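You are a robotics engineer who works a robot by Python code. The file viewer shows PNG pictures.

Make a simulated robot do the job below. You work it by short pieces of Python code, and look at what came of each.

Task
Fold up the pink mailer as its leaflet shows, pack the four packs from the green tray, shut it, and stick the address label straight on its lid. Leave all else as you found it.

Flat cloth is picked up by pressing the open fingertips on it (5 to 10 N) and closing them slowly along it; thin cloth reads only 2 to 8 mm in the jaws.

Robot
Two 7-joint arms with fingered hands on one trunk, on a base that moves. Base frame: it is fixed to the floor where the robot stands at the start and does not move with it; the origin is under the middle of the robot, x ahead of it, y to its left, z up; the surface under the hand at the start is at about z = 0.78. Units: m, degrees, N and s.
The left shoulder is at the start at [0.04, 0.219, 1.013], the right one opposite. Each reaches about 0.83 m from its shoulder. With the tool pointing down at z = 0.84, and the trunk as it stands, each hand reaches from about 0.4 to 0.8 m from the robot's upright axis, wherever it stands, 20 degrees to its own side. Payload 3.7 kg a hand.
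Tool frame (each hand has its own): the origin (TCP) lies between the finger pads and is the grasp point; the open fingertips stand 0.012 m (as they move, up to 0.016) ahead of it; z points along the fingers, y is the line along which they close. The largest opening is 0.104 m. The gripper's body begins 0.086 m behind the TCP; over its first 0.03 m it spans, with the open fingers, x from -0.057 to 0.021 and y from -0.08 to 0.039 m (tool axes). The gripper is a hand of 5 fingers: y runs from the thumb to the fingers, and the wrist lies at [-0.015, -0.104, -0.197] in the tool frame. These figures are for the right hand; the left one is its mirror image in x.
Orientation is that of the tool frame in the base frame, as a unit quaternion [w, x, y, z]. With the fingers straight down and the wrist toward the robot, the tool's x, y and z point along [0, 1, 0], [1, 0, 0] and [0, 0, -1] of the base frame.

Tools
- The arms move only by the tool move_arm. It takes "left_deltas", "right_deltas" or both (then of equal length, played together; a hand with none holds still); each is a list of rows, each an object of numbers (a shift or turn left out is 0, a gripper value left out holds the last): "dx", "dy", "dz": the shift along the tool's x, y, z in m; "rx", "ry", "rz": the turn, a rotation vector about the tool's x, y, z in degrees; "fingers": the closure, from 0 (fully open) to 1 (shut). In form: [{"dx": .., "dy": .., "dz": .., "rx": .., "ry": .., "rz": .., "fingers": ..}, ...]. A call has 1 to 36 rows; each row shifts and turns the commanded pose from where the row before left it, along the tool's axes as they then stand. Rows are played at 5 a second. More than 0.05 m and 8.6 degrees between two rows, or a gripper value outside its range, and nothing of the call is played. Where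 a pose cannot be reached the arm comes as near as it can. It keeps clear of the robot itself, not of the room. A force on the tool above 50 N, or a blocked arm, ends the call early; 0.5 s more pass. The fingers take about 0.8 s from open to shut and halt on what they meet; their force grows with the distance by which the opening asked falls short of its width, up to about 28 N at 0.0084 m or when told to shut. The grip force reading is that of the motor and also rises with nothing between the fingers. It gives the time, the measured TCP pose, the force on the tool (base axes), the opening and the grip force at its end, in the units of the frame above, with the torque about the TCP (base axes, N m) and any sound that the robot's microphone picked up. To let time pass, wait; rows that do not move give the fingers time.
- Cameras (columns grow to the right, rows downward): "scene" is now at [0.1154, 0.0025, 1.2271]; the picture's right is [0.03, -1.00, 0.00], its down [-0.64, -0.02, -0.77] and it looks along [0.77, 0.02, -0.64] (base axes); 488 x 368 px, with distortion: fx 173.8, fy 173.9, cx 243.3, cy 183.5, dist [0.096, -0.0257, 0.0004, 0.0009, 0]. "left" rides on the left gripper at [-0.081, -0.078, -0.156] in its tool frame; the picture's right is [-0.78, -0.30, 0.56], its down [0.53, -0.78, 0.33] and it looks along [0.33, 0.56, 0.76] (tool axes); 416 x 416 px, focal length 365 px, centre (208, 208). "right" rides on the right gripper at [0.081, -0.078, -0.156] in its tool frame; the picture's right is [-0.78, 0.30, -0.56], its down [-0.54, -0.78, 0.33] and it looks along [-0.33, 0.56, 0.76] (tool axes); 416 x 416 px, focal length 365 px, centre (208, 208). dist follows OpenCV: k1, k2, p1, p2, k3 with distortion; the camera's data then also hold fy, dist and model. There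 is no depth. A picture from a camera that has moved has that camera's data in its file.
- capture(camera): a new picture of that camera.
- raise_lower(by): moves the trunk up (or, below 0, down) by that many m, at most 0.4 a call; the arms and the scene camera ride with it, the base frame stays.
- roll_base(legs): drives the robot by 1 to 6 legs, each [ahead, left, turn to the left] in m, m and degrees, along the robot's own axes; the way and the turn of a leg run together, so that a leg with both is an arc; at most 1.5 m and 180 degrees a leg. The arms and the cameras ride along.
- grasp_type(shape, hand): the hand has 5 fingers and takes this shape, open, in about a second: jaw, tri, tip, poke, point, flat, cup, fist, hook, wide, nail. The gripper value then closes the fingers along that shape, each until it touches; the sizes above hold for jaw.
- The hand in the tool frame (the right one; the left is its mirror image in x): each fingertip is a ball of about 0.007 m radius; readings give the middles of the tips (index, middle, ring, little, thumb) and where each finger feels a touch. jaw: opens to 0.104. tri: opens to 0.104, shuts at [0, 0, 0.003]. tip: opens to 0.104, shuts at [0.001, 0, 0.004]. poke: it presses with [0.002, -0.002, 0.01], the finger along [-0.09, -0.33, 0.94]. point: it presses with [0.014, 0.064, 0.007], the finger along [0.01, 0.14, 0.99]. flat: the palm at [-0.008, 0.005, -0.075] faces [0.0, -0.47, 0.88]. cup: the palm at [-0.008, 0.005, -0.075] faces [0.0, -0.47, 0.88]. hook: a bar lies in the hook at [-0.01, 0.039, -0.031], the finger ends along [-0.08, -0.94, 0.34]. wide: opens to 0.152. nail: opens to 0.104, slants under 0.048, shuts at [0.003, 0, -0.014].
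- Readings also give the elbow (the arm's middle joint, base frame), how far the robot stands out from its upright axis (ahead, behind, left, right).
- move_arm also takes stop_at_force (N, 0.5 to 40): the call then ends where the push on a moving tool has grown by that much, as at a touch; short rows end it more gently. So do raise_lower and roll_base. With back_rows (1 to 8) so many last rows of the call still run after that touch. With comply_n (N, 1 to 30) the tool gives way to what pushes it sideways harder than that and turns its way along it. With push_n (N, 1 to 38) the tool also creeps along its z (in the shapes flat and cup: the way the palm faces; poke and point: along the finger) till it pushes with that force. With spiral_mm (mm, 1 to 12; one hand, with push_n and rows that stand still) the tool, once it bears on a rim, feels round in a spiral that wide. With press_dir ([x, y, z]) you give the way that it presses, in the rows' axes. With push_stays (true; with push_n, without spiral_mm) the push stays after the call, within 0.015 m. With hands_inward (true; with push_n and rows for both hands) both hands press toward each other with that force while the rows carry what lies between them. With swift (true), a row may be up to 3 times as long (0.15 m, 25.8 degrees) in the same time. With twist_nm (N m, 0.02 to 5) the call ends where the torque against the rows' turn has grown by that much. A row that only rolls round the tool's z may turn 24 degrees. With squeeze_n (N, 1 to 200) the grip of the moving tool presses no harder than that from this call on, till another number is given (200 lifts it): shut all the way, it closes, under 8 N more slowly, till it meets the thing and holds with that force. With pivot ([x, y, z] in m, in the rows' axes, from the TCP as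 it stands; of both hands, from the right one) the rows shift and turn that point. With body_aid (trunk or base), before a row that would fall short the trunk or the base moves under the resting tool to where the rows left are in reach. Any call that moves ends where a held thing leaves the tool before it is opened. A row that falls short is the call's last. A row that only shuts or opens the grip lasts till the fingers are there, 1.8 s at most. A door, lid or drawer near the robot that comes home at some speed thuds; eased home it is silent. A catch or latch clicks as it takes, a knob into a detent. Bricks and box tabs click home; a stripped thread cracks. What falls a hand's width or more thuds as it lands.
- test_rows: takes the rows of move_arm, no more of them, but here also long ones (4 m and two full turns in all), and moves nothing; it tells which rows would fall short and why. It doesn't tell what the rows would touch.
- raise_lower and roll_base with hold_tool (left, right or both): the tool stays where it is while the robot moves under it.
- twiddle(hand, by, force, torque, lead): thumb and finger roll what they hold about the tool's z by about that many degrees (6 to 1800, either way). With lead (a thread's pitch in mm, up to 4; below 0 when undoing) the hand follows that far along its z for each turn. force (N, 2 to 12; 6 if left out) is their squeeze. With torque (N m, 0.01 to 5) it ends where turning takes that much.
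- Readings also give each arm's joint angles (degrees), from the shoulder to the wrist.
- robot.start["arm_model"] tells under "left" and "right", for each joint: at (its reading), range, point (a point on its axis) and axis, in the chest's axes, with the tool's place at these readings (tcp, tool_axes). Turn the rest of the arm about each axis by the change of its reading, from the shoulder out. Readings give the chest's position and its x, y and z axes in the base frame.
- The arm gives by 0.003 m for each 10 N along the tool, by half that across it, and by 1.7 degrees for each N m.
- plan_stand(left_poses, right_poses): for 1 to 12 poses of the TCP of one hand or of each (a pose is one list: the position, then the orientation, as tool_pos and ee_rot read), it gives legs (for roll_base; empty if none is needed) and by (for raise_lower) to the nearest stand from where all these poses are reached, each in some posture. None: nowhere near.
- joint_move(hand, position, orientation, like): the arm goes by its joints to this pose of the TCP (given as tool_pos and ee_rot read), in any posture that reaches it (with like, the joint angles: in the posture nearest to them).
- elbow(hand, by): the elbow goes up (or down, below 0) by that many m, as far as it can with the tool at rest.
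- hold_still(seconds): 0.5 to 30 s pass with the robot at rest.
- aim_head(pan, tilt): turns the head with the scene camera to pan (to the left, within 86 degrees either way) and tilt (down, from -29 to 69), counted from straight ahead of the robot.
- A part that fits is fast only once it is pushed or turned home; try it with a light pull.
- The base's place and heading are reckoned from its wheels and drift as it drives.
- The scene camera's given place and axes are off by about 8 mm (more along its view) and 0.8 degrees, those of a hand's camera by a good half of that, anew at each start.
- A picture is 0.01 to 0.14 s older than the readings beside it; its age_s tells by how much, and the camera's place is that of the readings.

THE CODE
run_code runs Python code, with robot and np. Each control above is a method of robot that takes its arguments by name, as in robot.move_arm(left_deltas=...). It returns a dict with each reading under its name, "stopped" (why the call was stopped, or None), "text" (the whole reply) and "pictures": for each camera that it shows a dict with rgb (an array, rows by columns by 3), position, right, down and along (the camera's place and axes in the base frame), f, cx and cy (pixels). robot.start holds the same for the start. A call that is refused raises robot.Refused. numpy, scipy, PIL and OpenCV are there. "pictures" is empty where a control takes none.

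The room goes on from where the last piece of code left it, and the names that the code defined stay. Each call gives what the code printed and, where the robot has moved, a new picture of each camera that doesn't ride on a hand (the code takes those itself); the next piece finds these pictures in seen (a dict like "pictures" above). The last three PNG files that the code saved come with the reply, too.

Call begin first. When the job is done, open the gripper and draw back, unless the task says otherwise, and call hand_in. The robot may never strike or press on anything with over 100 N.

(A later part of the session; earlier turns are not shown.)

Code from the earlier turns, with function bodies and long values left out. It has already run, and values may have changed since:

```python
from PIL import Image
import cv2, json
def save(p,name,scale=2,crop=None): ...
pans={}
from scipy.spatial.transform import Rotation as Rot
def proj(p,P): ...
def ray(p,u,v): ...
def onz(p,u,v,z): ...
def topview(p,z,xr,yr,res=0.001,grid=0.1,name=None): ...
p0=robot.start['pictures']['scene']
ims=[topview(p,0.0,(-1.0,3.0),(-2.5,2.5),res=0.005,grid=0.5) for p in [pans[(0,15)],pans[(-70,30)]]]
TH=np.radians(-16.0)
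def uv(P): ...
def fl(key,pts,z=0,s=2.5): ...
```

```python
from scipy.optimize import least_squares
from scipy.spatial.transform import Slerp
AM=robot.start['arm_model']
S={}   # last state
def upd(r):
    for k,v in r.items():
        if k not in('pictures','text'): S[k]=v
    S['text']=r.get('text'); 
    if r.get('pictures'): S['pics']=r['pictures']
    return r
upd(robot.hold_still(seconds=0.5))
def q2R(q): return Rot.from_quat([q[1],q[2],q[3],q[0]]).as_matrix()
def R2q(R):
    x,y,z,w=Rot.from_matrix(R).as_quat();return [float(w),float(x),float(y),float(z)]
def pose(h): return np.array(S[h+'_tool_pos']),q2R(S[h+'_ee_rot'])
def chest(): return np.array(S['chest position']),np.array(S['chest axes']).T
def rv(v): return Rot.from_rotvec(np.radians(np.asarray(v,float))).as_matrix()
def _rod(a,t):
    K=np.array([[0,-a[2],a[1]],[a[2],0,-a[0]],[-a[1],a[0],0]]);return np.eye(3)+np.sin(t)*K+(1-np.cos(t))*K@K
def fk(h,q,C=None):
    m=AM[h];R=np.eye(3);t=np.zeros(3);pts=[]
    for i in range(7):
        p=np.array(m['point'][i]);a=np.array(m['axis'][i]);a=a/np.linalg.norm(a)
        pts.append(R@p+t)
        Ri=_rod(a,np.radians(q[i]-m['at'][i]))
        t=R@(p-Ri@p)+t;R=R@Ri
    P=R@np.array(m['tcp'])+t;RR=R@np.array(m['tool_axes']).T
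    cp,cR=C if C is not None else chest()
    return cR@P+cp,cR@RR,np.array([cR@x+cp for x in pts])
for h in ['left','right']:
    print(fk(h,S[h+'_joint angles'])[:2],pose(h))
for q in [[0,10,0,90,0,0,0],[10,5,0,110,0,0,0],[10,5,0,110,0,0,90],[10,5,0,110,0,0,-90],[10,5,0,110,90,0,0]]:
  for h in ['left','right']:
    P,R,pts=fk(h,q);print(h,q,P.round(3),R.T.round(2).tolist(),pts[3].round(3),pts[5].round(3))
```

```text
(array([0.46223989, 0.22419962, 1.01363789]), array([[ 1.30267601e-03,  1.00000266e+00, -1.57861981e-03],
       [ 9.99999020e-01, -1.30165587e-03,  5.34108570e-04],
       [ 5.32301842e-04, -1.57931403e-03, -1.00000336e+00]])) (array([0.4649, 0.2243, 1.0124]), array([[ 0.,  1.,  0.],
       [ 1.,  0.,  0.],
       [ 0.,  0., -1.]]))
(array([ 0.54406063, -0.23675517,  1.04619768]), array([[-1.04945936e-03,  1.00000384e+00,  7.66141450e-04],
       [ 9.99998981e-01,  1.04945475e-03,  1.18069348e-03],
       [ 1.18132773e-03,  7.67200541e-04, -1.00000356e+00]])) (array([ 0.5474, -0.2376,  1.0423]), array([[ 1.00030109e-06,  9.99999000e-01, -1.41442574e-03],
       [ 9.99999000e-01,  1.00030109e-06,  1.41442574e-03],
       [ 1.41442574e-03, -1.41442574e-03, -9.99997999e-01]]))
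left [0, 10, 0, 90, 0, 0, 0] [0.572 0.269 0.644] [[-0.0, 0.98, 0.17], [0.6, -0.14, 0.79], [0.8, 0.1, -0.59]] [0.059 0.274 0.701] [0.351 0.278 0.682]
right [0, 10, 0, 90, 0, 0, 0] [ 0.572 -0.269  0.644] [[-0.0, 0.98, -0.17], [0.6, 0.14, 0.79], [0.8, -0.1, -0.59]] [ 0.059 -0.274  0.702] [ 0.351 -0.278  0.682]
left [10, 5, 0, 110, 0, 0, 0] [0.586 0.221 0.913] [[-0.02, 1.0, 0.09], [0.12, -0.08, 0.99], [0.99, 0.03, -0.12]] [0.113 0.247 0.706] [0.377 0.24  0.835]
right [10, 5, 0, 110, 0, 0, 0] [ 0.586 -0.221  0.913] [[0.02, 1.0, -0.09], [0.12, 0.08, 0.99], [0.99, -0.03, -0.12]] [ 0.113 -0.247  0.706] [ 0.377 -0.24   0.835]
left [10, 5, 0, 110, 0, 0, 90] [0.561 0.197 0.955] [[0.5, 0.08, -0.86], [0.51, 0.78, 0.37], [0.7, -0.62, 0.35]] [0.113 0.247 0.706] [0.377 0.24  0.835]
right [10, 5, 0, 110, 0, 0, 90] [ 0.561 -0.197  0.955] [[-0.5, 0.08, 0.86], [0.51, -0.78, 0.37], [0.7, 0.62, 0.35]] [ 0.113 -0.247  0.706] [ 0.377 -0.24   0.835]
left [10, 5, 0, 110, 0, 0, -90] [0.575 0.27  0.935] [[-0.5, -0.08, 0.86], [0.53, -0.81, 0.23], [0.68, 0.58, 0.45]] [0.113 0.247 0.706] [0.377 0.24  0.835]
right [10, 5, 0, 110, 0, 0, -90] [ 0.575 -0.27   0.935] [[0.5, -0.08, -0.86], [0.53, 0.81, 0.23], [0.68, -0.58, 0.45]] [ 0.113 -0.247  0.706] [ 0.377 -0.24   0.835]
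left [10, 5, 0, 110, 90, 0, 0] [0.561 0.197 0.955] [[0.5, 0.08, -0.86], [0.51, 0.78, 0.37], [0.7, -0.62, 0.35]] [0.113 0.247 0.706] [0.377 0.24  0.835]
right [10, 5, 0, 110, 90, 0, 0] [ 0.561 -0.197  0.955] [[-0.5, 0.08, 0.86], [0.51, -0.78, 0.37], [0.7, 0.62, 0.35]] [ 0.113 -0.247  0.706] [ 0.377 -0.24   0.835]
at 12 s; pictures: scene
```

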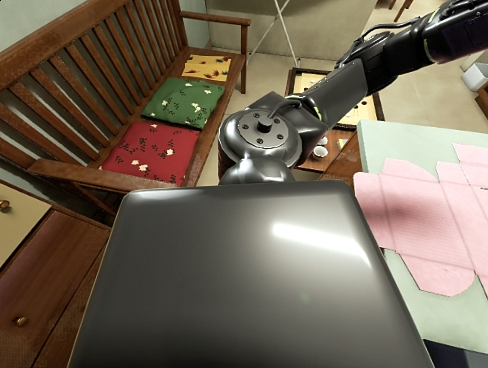

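```python
def brief(hs=('left','right')):
    print('t',S['t'],'stopped',S['stopped'],'base',S['robot x, y, heading'],'chest z',S['chest position'][2], 'out',S['stands out'])
    for h in hs:
        print(' ',h,S[h+'_tool_pos'],S[h+'_ee_rot'],'F',S[h+'_ft_force'],'gap',S[h+'_finger_gap'],'q',S[h+'_joint angles'])
    ex=[l for l in (S.get('text') or '').split('\n') if not any(l.startswith(k) for k in ('t:','left_tool','left_ee','left_ft','left_wrist','left_finger_gap','left_grip','left_shape','left_fingertips','left_joint','left_elbow','right_tool','right_ee','right_ft','right_wrist','right_finger_gap','right_grip','right_shape','right_fingertips','right_joint','right_elbow','trunk travel','robot x','stands out','chest','head pan'))]
    if ex: print('  >>',' | '.join(ex))
upd(robot.aim_head(pan=0,tilt=40))
upd(robot.raise_lower(by=0.2));brief()
for h,q in [('left',[35,8,0,105,90,-30,-90]),('left',[35,8,0,105,0,-50,0]),('left',[35,8,0,105,0,50,0]),('right',[35,8,0,105,0,-50,0]),('right',[35,8,0,105,0,50,0])]:
    P,R,pts=fk(h,q);print(h,q,P.round(3),R.T.round(2).tolist(),pts[3].round(3),pts[5].round(3))
```

```text
t 17.0 stopped None base [-0.0005, -0.0024, -0.3] chest z 1.2124 out [0.624, 0.306, 0.508, 0.493]
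  left [0.4653, 0.2249, 1.2118] [0.0, 0.707, 0.707, 0.0] F [0.0, -0.1, -0.1] gap 0.1035 q [83.3, 43.7, -38.9, 112.1, 66.2, -115.6, 48.9]
  right [0.5479, -0.2373, 1.2424] [-0.001, 0.707, 0.707, 0.0] F [-0.1, -0.1, -0.3] gap 0.1036 q [95.5, 40.7, -52.6, 89.6, -114.3, 104.1, -142.0]
left [35, 8, 0, 105, 90, -30, -90] [0.597 0.132 1.281] [[0.25, 0.84, 0.48], [-0.25, -0.42, 0.87], [0.94, -0.34, 0.1]] [0.238 0.263 0.967] [0.442 0.255 1.178]
left [35, 8, 0, 105, 0, -50, 0] [0.663 0.262 1.142] [[-0.08, 0.99, 0.11], [0.6, -0.04, 0.8], [0.79, 0.13, -0.6]] [0.238 0.263 0.967] [0.442 0.255 1.178]
left [35, 8, 0, 105, 0, 50, 0] [0.441 0.215 1.398] [[-0.08, 0.99, 0.11], [-0.89, -0.12, 0.45], [0.46, -0.07, 0.89]] [0.238 0.263 0.967] [0.442 0.255 1.178]
right [35, 8, 0, 105, 0, -50, 0] [ 0.663 -0.262  1.142] [[0.08, 0.99, -0.11], [0.6, 0.04, 0.8], [0.79, -0.13, -0.6]] [ 0.238 -0.263  0.967] [ 0.442 -0.256  1.178]
right [35, 8, 0, 105, 0, 50, 0] [ 0.441 -0.215  1.398] [[0.08, 0.99, -0.11], [-0.89, 0.12, 0.45], [0.46, 0.07, 0.89]] [ 0.238 -0.263  0.967] [ 0.442 -0.256  1.178]
at 17 s; pictures: scene
```

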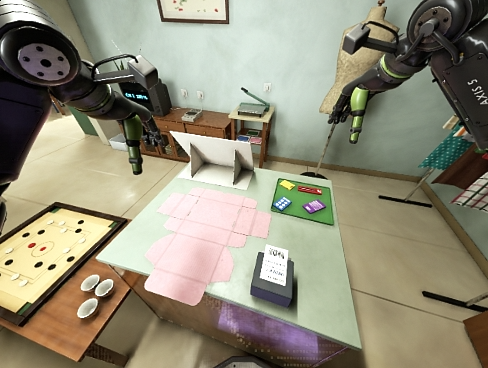

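```python
def jm_q(h,q):
    P,R,_=fk(h,q)
    return upd(robot.joint_move(hand=h,position=[float(x) for x in P],orientation=R2q(R),like=[float(x) for x in q]))
for h in ['right','left']:
    try:
        jm_q(h,[40,10,0,115,0,-65,0]);brief([h])
    except robot.Refused as e: print(e)
```

```text
t 22.4 stopped None base [-0.0005, -0.0024, -0.3] chest z 1.2121 out [0.669, 0.307, 0.507, 0.552]
  right [0.6222, -0.2696, 1.206] [0.375, 0.644, 0.617, 0.254] F [-0.3, 0.3, -0.2] gap 0.1038 q [75.8, 58.1, -66.2, 115.2, 4.9, -62.4, 67.0]
t 25.0 stopped None base [-0.0005, -0.0024, -0.3] chest z 1.2116 out [0.67, 0.307, 0.549, 0.552]
  left [0.6192, 0.2685, 1.205] [0.254, 0.615, 0.646, 0.375] F [-0.2, 0.6, -0.1] gap 0.1039 q [95.0, 60.1, -90.0, 115.6, 4.9, -62.2, 79.5]
at 25 s; pictures: scene
```

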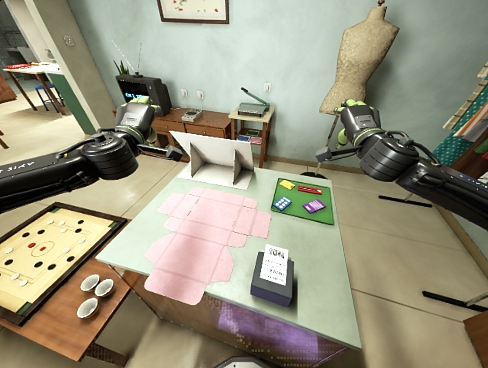

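```python
for h in ['right','left']:
    try:
        upd(robot.elbow(hand=h,by=-0.22));brief([h]);print(S[h+'_elbow'])
    except robot.Refused as e: print(e)
```

```text
t 27.3 stopped None base [-0.0005, -0.0024, -0.3] chest z 1.2117 out [0.67, 0.307, 0.55, 0.343]
  right [0.6224, -0.2696, 1.2068] [0.374, 0.645, 0.617, 0.253] F [0.4, 0.3, -1.0] gap 0.1038 q [40.3, 12.4, -1.6, 115.2, 0.5, -65.4, 2.6]
  >> right hand out of reach, approached as far as the arm can: row 1
[0.2567, -0.286, 0.9883]
t 29.6 stopped None base [-0.0005, -0.0024, -0.3] chest z 1.2135 out [0.67, 0.305, 0.422, 0.342]
  left [0.6199, 0.2689, 1.2069] [0.253, 0.616, 0.646, 0.374] F [1.4, -0.2, 0.4] gap 0.1039 q [41.6, 25.5, -11.9, 115.6, 1.3, -65.3, 18.7]
[0.2466, 0.3501, 1.011]
at 30 s; pictures: scene
```

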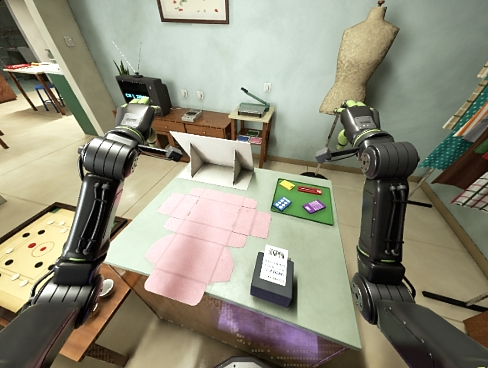

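```python
upd(robot.elbow(hand='left',by=-0.03))
upd(robot.roll_base(legs=[[-0.08,-0.08,-15.7]]));brief([]);print(uv(S['robot x, y, heading']))
b=uv(S['robot x, y, heading'])
upd(robot.roll_base(legs=[[float(-0.08-b[0]),float(-0.63-b[1]),0]]));brief([]);print(uv(S['robot x, y, heading']))
p=robot.capture(camera='scene')['pictures']['scene'];save(p,'s.png',2.5)
```

```text
t 32.5 stopped None base [-0.0898, -0.0685, -15.8] chest z 1.213 out [0.669, 0.306, 0.315, 0.343]
[-0.067 -0.091]
t 36.3 stopped None base [-0.2571, -0.5827, -16.3] chest z 1.2121 out [0.67, 0.306, 0.315, 0.343]
[-0.087 -0.631]
at 36 s; pictures: scene, s.png
```

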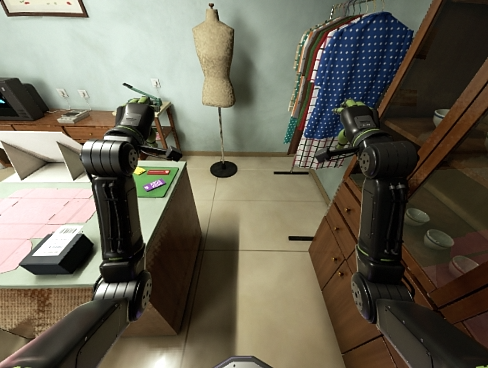

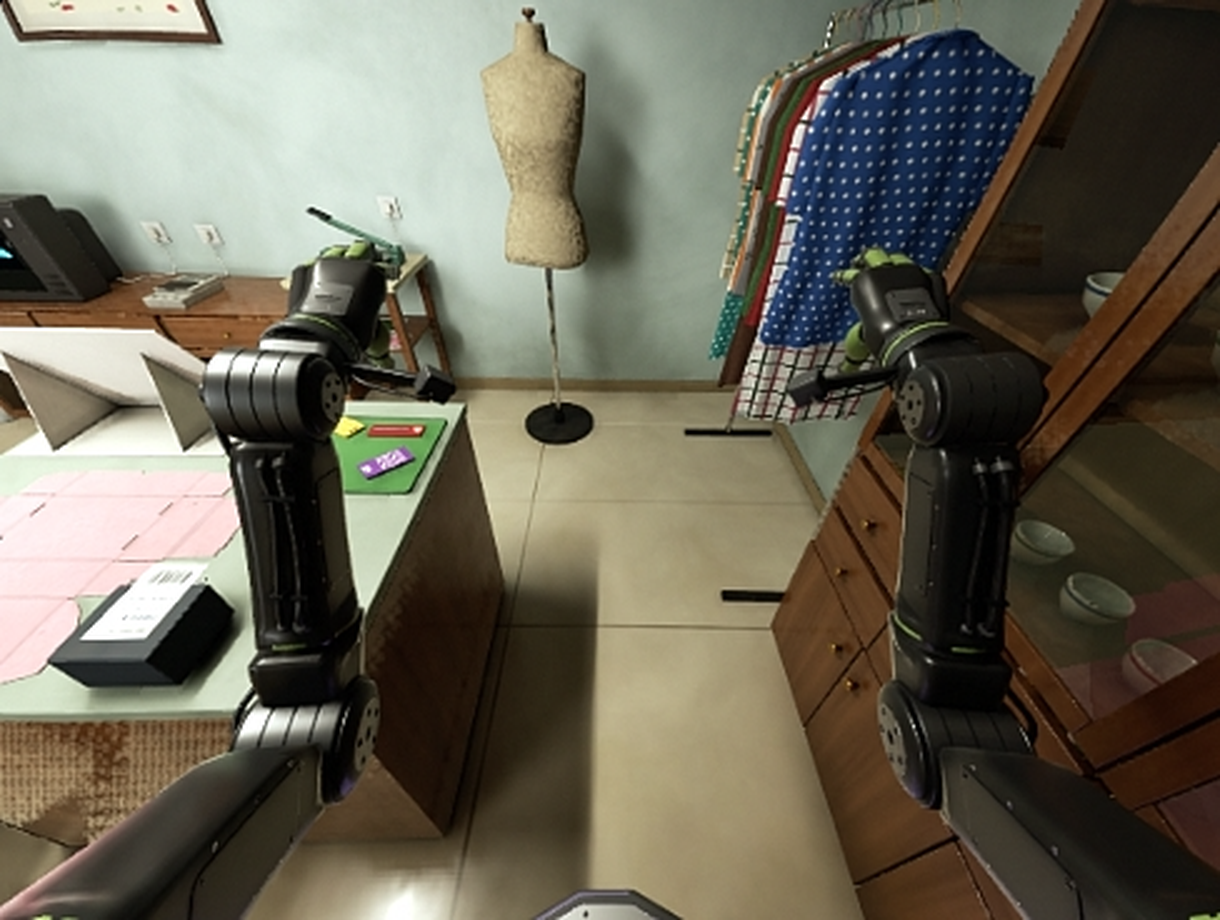

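```python
for z in [0.1,0.2,0.3,0.4]: print(z,uv(onz(p,595/2.5,890/2.5,z))-uv(S['robot x, y, heading']))
for u_,v_ in [(445,835),(503,590),(722,595),(772,628),(560,445),(595,425),(455,400)]: print(uv(onz(p,u_/2.5,v_/2.5,0)))
upd(robot.roll_base(legs=[[0,0,90]]));brief([]);print(uv(S['robot x, y, heading']))
upd(robot.aim_head(pan=-50,tilt=45))
p=robot.capture(camera='scene')['pictures']['scene'];save(p,'s.png',2.5)
```

```text
0.1 [0.281 0.027]
0.2 [0.269 0.025]
0.3 [0.257 0.023]
0.4 [0.245 0.021]
[ 0.303 -0.233]
[ 0.971 -0.244]
[ 0.948 -1.052]
[ 0.824 -1.195]
[ 1.838 -0.383]
[ 2.017 -0.564]
[2.272 0.277]
t 40.6 stopped None base [-0.2537, -0.5828, 74.6] chest z 1.2126 out [0.67, 0.306, 0.315, 0.342]
[-0.083 -0.63 ]
at 42 s; pictures: scene, s.png
```

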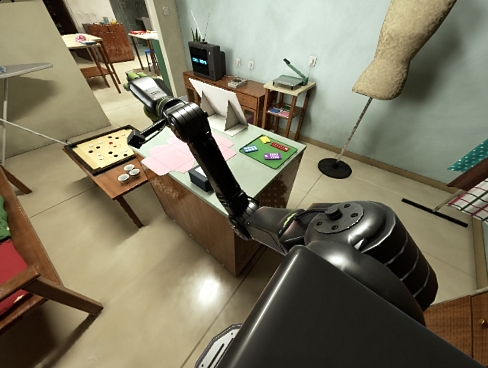

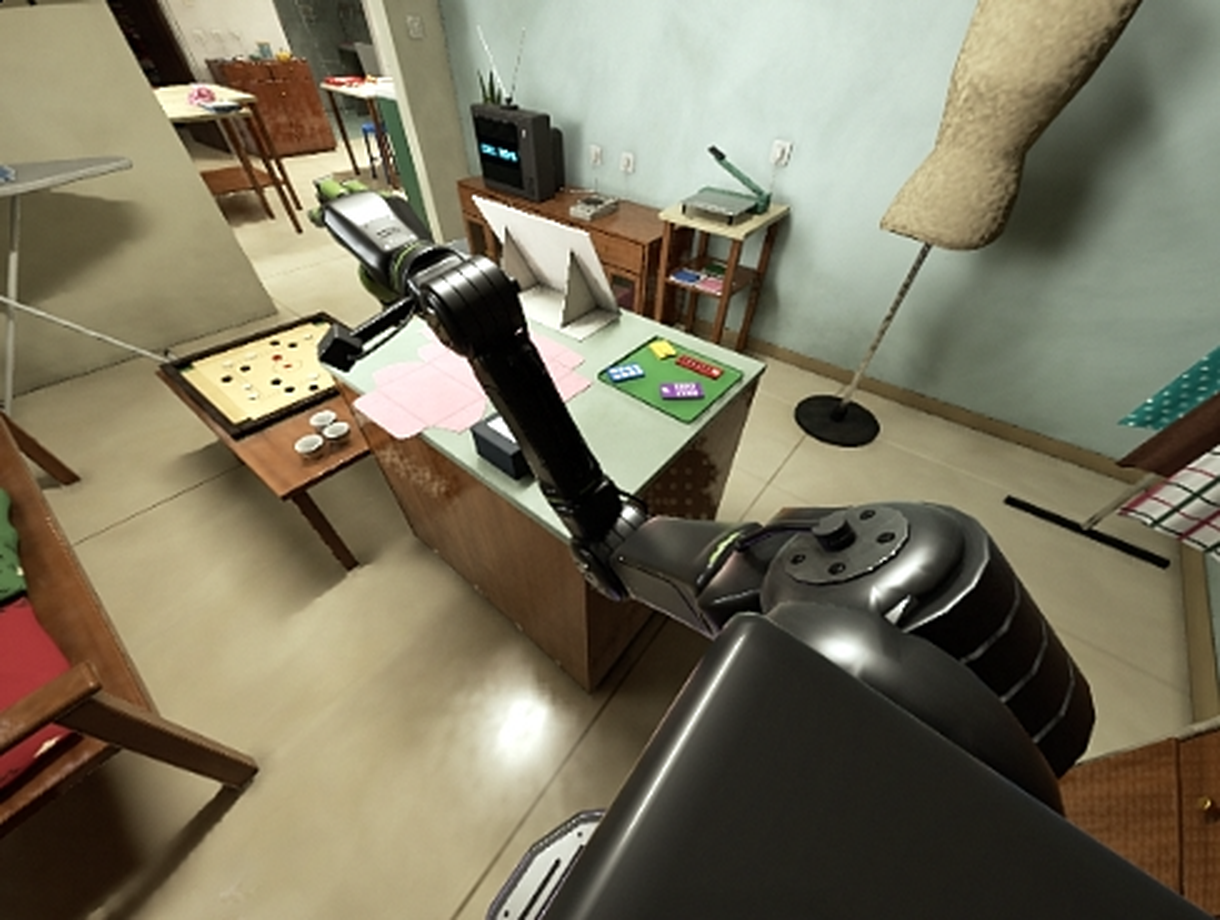

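```python
def drive_uv(u,v,hd):
    x=u*np.cos(TH)-v*np.sin(TH);y=u*np.sin(TH)+v*np.cos(TH)
    bx,by,bh=S['robot x, y, heading'];a=np.radians(bh)
    dx,dy=x-bx,y-by
    leg=[float(dx*np.cos(a)+dy*np.sin(a)),float(-dx*np.sin(a)+dy*np.cos(a)),float((hd+np.degrees(TH)-bh+180)%360-180)]
    upd(robot.roll_base(legs=[leg]));brief([]);print('uv',uv(S['robot x, y, heading']))
def shot(c='scene',name=None,scale=2.5):
    p=robot.capture(camera=c)['pictures'][c];save(p,name or c+'.png',scale);return p
upd(robot.aim_head(pan=0,tilt=45))
drive_uv(0.0,-0.61,90)
drive_uv(0.65,-0.61,90)
pA=shot(name='a.png')
drive_uv(1.37,-0.61,90)
pB=shot(name='b.png')
```

```text
t 45.3 stopped None base [-0.1664, -0.5892, 74.0] chest z 1.213 out [0.671, 0.306, 0.314, 0.344]
uv [ 0.002 -0.612]
t 49.4 stopped None base [0.4662, -0.7701, 74.0] chest z 1.2122 out [0.67, 0.306, 0.317, 0.341]
uv [ 0.66  -0.612]
t 53.6 stopped None base [1.1592, -0.9717, 73.2] chest z 1.2107 out [0.67, 0.306, 0.317, 0.341]
uv [ 1.382 -0.615]
at 54 s; pictures: scene, a.png, b.png
```

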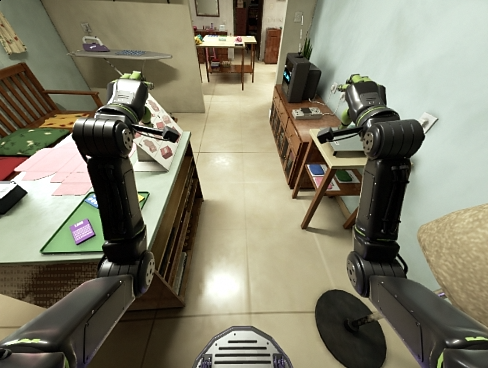

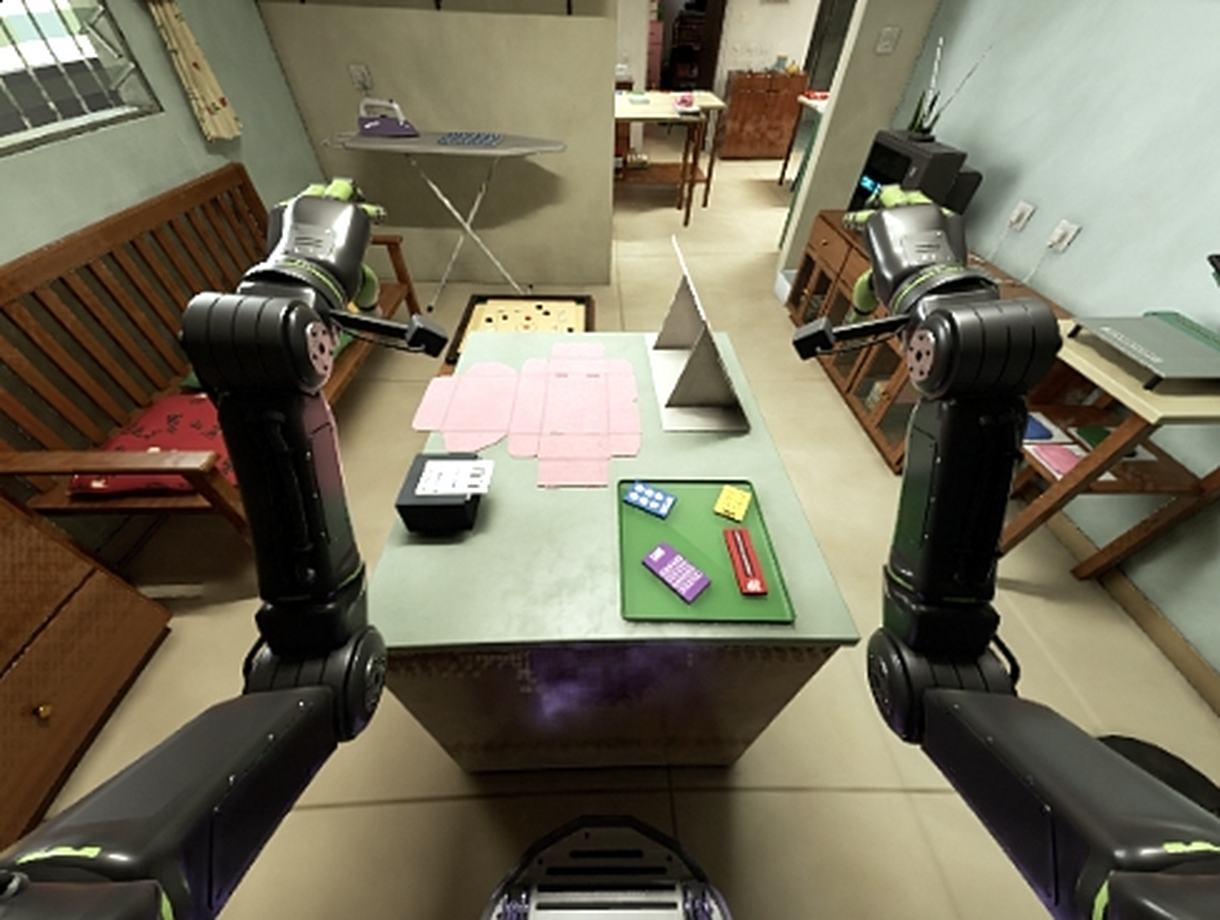

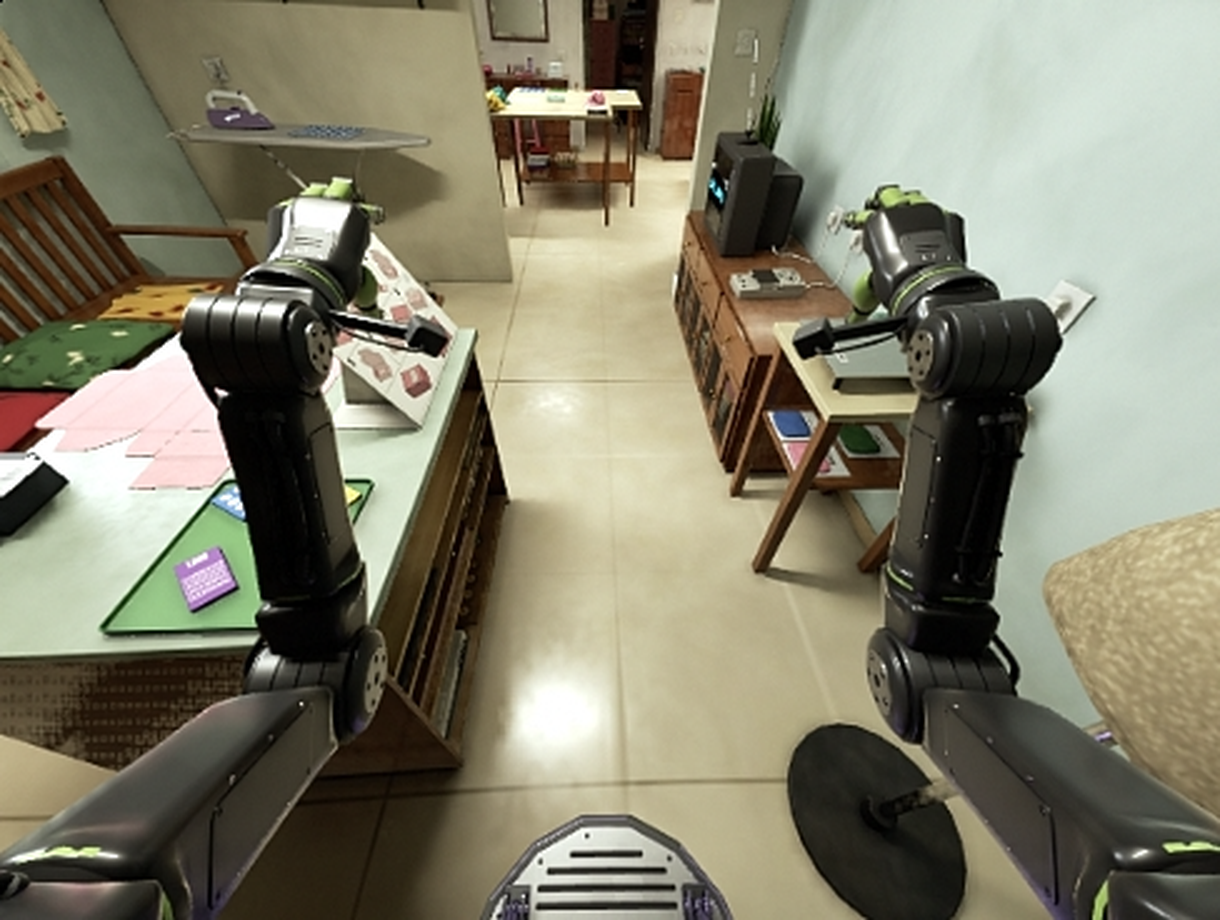

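```python
drive_uv(1.42,-0.2,90)
CAM={'left':(np.array([-0.081,-0.078,-0.156]),np.array([[-0.78,-0.30,0.56],[0.53,-0.78,0.33],[0.33,0.56,0.76]]).T),
     'right':(np.array([0.081,-0.078,-0.156]),np.array([[-0.78,0.30,-0.56],[-0.54,-0.78,0.33],[-0.33,0.56,0.76]]).T)}
for h in CAM:
    pp=robot.start['pictures'][h];P=np.array(robot.start[h+'_tool_pos']);R=q2R(robot.start[h+'_ee_rot'])
    CAM[h]=(R.T@(pp['position']-P),R.T@np.array([pp['right'],pp['down'],pp['along']]).T);print(CAM[h])
def xy(u,v,z=None):
    x=u*np.cos(TH)-v*np.sin(TH);y=u*np.sin(TH)+v*np.cos(TH)
    return np.array([x,y] if z is None else [x,y,z])
def tool_for_cam(h,cpos,target,roll):
    a=np.array(target,float)-cpos;a/=np.linalg.norm(a)
    up=np.array([0,0,1.0]) if abs(a[2])<0.99 else xy(1,0,0)
    r=np.cross(a,up);r/=np.linalg.norm(r);d=np.cross(a,r)
    Rc=np.array([r,d,a]).T@rv([0,0,roll])
    R=Rc@CAM[h][1].T;R=Rot.from_matrix(R).as_matrix()
    return cpos-R@CAM[h][0],R
def ik(h,P,R,q0=None,w=0.002,C=None,margin=2):
    rng=np.array(AM[h]['range']);q0=np.array(S[h+'_joint angles'] if q0 is None else q0,float)
    lo,hi=rng[:,0]+margin,rng[:,1]-margin
    q0=np.clip(q0,lo+0.01,hi-0.01)
    def f(q):
        p,r,_=fk(h,q,C);return np.r_[(p-P)*10,Rot.from_matrix(r@R.T).as_rotvec()*2,w*np.radians(q-q0)]
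    s=least_squares(f,q0,bounds=(lo,hi),max_nfev=60)
    e=f(s.x);return s.x,np.linalg.norm(e[:3])/10,np.degrees(np.linalg.norm(e[3:6])/2)
for h in ['left','right']:
  for roll in range(-180,180,30):
    P,R=tool_for_cam(h,xy(1.30,0.36,1.12),xy(0.92,0.43,0.92),roll)
    q,e1,e2=ik(h,P,R);print(h,roll,uv(P),P[2].round(3),q.round(),round(e1,3),round(e2,1))
```

```text
t 57.2 stopped None base [1.3118, -0.5758, 74.0] chest z 1.2126 out [0.67, 0.306, 0.315, 0.342]
uv [ 1.42  -0.192]
(array([-0.0807, -0.0763, -0.1551]), array([[-0.7761,  0.5345,  0.3347],
       [-0.2961, -0.7775,  0.5549],
       [ 0.5568,  0.3315,  0.7617]]))
(array([ 0.0833219 , -0.0786219 , -0.15677126]), array([[-0.77441067, -0.5367687 , -0.33497605],
       [ 0.29701067, -0.7758313 ,  0.55677605],
       [-0.55881656,  0.3315388 ,  0.7601402 ]]))
left -180 [1.12  0.392] 1.065 [  82.   -7.  -27.   12.  -25. -108.  -54.] 0.0 0.0
left -150 [1.125 0.409] 1.061 [  83.   -8.  -88.    8.   29. -108.  -76.] 0.01 3.1
left -120 [1.133 0.421] 1.05 [ 75. -15.  21.   7.  88. 105.  72.] 0.009 2.8
left -90 [1.142 0.425] 1.035 [ 63. -21.  27.  23.  69.  99.  39.] 0.0 0.0
left -60 [1.149 0.419] 1.019 [ 41. -16.  -6.  60. -90. -96. 170.] 0.006 2.8
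left -30 [1.153 0.406] 1.007 [ 34.  -8. -18.  76. -78. -96. 138.] 0.0 0.0
left 0 [1.152 0.388] 1.003 [ 27. -11. -11.  91. -76. -85.  98.] 0.0 0.0
left 30 [1.147 0.371] 1.006 [ 29.  -9.  -9. 100. -63. -89.  59.] 0.0 0.0
left 60 [1.139 0.359] 1.017 [ 37.  -8.  -6.  99. -54. -99.  25.] 0.0 0.0
left 90 [1.13  0.355] 1.033 [  46.   -7.   -3.   89.  -50. -107.   -4.] 0.0 0.0
left 120 [1.123 0.361] 1.049 [  56.   -6.   -4.   73.  -48. -113.  -26.] 0.0 0.0
left 150 [1.119 0.374] 1.06 [  66.   -8.   -2.   50.  -52. -113.  -46.] 0.0 0.0
right -180 [1.117 0.393] 1.064 [  77.  -17.  -76.   52.   62.  -45. -146.] 0.0 0.0
right -150 [1.122 0.411] 1.06 [  89.  -21.  -90.   37.  100.  -44. -137.] 0.009 1.9
right -120 [1.131 0.423] 1.048 [  89.  -21.  -90.   30.  117.  -48. -125.] 0.027 6.3
right -90 [1.14  0.426] 1.033 [  88.  -21.  -90.   23.  130.  -51. -111.] 0.038 10.0
right -60 [1.147 0.42 ] 1.017 [ 85. -21. -90.  17. 142. -54. -95.] 0.043 11.9
right -30 [1.151 0.406] 1.005 [ 81. -21. -90.  13. 153. -54. -76.] 0.04 11.6
right 0 [1.15  0.388] 1.001 [ 76. -21. -90.  10. 162. -53. -56.] 0.03 8.8
right 30 [1.144 0.371] 1.005 [ 72. -21. -83.  11. 162. -49. -34.] 0.014 4.0
right 60 [1.136 0.359] 1.016 [ 56. -19. -38.  32. 102. -42.   9.] 0.0 0.0
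right 90 [1.127 0.356] 1.032 [ 48. -15. -45.  55.  72. -29.  72.] 0.0 0.0
right 120 [1.12  0.362] 1.048 [ 45. -18. -44.  64.  38. -37. 130.] 0.0 0.0
right 150 [1.116 0.375] 1.06 [ 51. -21. -46.  63.  30. -49. 170.] 0.001 0.6
at 57 s; pictures: scene
```

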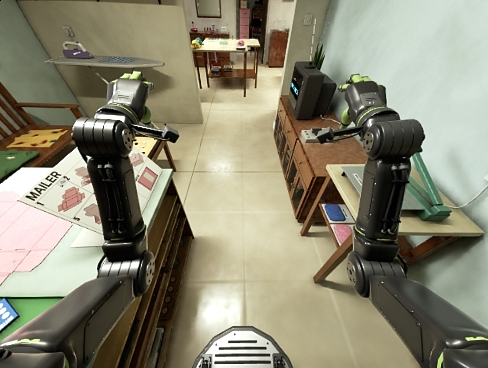

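```python
CMD={h:pose(h) for h in ['left','right']}
def sync(h=None):
    for k in ([h] if h else ['left','right']): CMD[k]=pose(k)
def interp(P0,R0,P1,R1,n):
    w=Rot.from_matrix(R0.T@R1).as_rotvec()
    return [(P0+(P1-P0)*(i+1)/n,R0@Rot.from_rotvec(w*(i+1)/n).as_matrix()) for i in range(n)]
def nsteps(P0,R0,P1,R1,ds,da):
    return max(1,int(np.ceil(np.linalg.norm(P1-P0)/ds-1e-9)),int(np.ceil(np.degrees(Rot.from_matrix(R0.T@R1).magnitude())/da-1e-9)))
def rows_from(P,R,path):
    rows=[]
    for P1,R1 in path:
        d=R.T@(P1-P);w=np.degrees(Rot.from_matrix(R.T@R1).as_rotvec())
        rows.append(dict(dx=float(d[0]),dy=float(d[1]),dz=float(d[2]),rx=float(w[0]),ry=float(w[1]),rz=float(w[2])));P,R=P1,R1
    return rows
def play(paths,fingers=None,quiet=False,**kw):
    # paths: {hand:[(P,R),...]} equal length
    n=len(next(iter(paths.values())))
    for i in range(0,n,36):
        a={}
        for h,pa in paths.items():
            rows=rows_from(*CMD[h],pa[i:i+36])
            if fingers and h in fingers:
                f=fingers[h]
                for j,rw in enumerate(rows): rw['fingers']=float(f[i+j] if hasattr(f,'__len__') else f)
            a[h+'_deltas']=rows
        r=upd(robot.move_arm(**a,**kw))
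        for h,pa in paths.items(): CMD[h]=pa[min(n,i+36)-1]
        if r['stopped']:
            for h in paths: sync(h)
            break
    if not quiet or S['stopped']: brief(list(paths))
    return r
def mkpath(h,wps,ds=0.04,da=8,start=None):
    P,R=start or CMD[h];path=[]
    for w in wps:
        P1=np.array(w[0],float) if w[0] is not None else P;R1=w[1] if w[1] is not None else R
        path+=interp(P,R,P1,R1,nsteps(P,R,P1,R1,ds,da));P,R=P1,R1
    return path
def go(h,P=None,R=None,ds=0.04,da=8,f=None,**kw):
    return play({h:mkpath(h,[(P,R)],ds,da)},fingers=None if f is None else {h:f},**kw)
def test(h,path):
    r=robot.test_rows(**{h+'_deltas':rows_from(*CMD[h],path)});return r['text']
P,R=tool_for_cam('left',xy(1.32,0.36,1.13),xy(0.92,0.43,0.92),0)
print(test('left',mkpath('left',[(P,R)])))
```

```text
every row is in reach
left fingertips at the last pose, as now bent (base frame): [[1.184, 0.061, 1.04], [1.176, 0.051, 1.029], [1.17, 0.037, 1.021], [1.171, 0.012, 1.023], [1.286, 0.044, 0.986]]
at 57 s; pictures: scene
```

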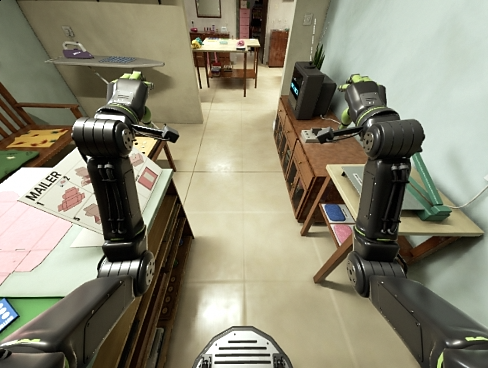

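```python
go('left',P,R)
upd(robot.grasp_type(shape='fist',hand='left'))
pL=shot('left',scale=3)
```

```text
t 59.8 stopped None base [1.3119, -0.5758, 74.0] chest z 1.2127 out [0.67, 0.306, 0.315, 0.343]
  left [1.2353, 0.0492, 1.0121] [0.136, -0.537, 0.729, 0.402] F [0.2, -0.1, 0.5] gap 0.1039 q [30.4, -6.1, -20.6, 90.5, -70.6, -95.8, 100.2]
  >> left joints allow a turn about the tool's z of: [360.0, -30.0]
at 61 s; pictures: scene, left.png
```

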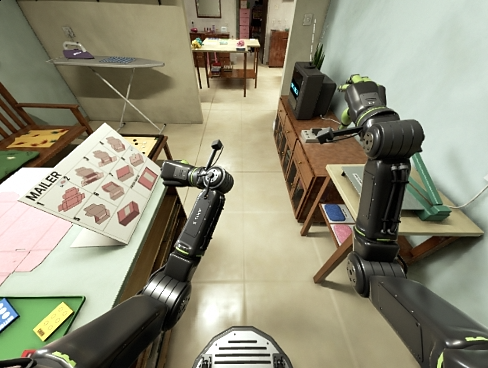

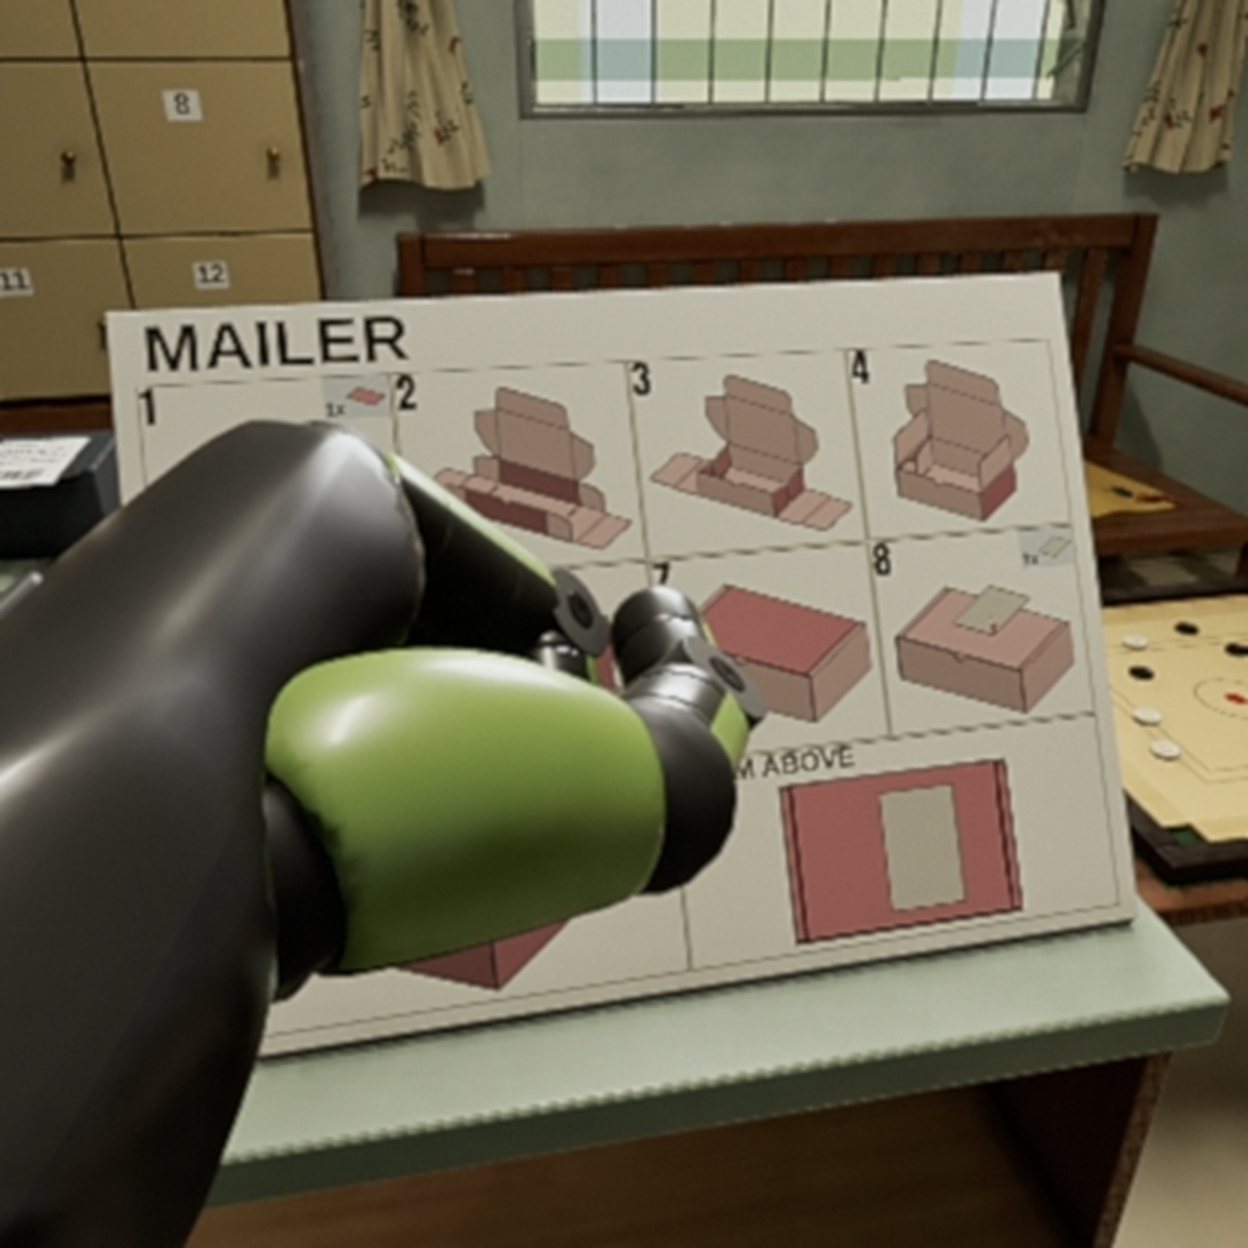

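```python
br=onz(pL,1135/3,920/3,0.783);bm=onz(pL,262/3,1055/3,0.783);print(uv(br),uv(bm))
def onplane(p,u,v,P0,n):
    d=ray(p,u,v);o=np.array(p['position']);return o+d*((P0-o)@n)/(d@n)
e1=(br-bm)/np.linalg.norm(br-bm)
tr=onplane(pL,1060/3,270/3,br,e1);print(uv(tr),tr[2])
e2=(tr-br);Hh=np.linalg.norm(e2);e2/=Hh;nb=np.cross(e1,e2);print(nb,Hh)
tl=onplane(pL,105/3,312/3,br,nb);Ww=(tr-tl)@e1;print(Ww,uv(tl),tl[2])
def planeview(p,O,ex,ey,w,h,res):
    a,b=np.meshgrid(np.arange(0,w,res),np.arange(0,h,res))
    U=proj(p,O+a[...,None]*ex+b[...,None]*ey);U=np.nan_to_num(U,nan=-100).astype(np.float32)
    return cv2.remap(p['rgb'],U[...,0],U[...,1],cv2.INTER_CUBIC)
def look_pose(h,cpos,target,roll,px):
    # camera pose such that target appears at pixel px
    P,R=tool_for_cam(h,cpos,target,roll);Rc=R@CAM[h][1]
    d=np.array([(px[0]-208)/365,(px[1]-208)/365,1]);d/=np.linalg.norm(d)
    ax=np.cross(d,[0,0,1]);ang=np.arcsin(np.linalg.norm(ax));
    if ang>1e-6: Rc=Rc@Rot.from_rotvec(ax/np.linalg.norm(ax)*ang).as_matrix()
    R=Rot.from_matrix(Rc@CAM[h][1].T).as_matrix();return cpos-R@CAM[h][0],R
LP=[]
for i,(a,b) in enumerate([(0.25,0.4),(0.25,0.78),(0.72,0.45)]):
    T=tl+e1*Ww*a-e2*Hh*b
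    P,R=look_pose('left',T+nb*0.30-e1*0.04,T,0,(270,100))
    print('dist',(P-br)@nb,uv(P),P[2],test('left',mkpath('left',[(P,R)]))[:200])
    LP.append((P,R))
```

```text
[0.986 0.655] [0.996 0.273]
[0.838 0.651] 1.0448887604080497
[ 0.8426654  -0.21792231  0.49236662] 0.3008874057766428
0.4176117327522754 [0.85  0.234] 1.0430267111028113
dist 0.12915167266842326 [1.061 0.292] 0.928754731370272 every row is in reach
left fingertips at the last pose, as now bent (base frame): [[1.117, -0.035, 0.974], [1.117, -0.048, 0.965], [1.119, -0.065, 0.963], [1.119, -0.074, 0.957], [1.086, -0.005, 0.96]
dist 0.1291516726684233 [1.118 0.293] 0.8292370024152133 every row is in reach
left fingertips at the last pose, as now bent (base frame): [[1.171, -0.049, 0.875], [1.172, -0.062, 0.866], [1.173, -0.079, 0.863], [1.174, -0.088, 0.857], [1.141, -0.019, 0.861
dist 0.12915167266842337 [1.064 0.488] 0.9156602933498696 every row is in reach
left fingertips at the last pose, as now bent (base frame): [[1.173, 0.153, 0.962], [1.173, 0.141, 0.953], [1.175, 0.123, 0.95], [1.175, 0.114, 0.944], [1.142, 0.183, 0.948]]
at 61 s; pictures: scene
```

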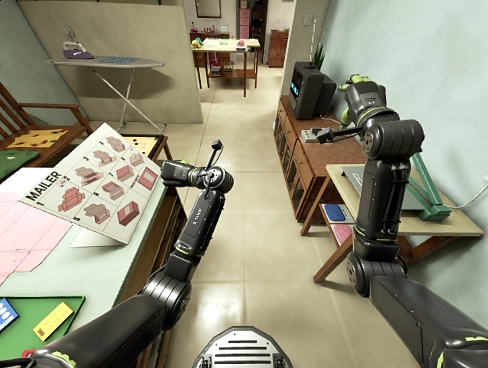

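```python
Lp=[]
for i,(P,R) in enumerate(LP):
    go('left',P,R,quiet=True);p=robot.capture(camera='left')['pictures']['left'];Lp.append(p)
    Image.fromarray(planeview(p,tl-e1*0.01+e2*0.01,e1,-e2,0.44,0.32,0.0003)).save(f'leaf{i}.png')
brief(['left'])
```

```text
t 66.9 stopped None base [1.3118, -0.5758, 74.0] chest z 1.2113 out [0.7, 0.306, 0.38, 0.342]
  left [1.1572, 0.1746, 0.9156] [0.135, -0.662, 0.688, 0.265] F [-0.6, 0.1, -0.1] gap 0.0001 q [53.8, 0.4, -7.6, 42.7, -49.6, -85.4, 119.6]
  >> left joints allow a turn about the tool's z of: [210.0, -20.0]
at 67 s; pictures: scene, leaf0.png, leaf1.png, leaf2.png
```

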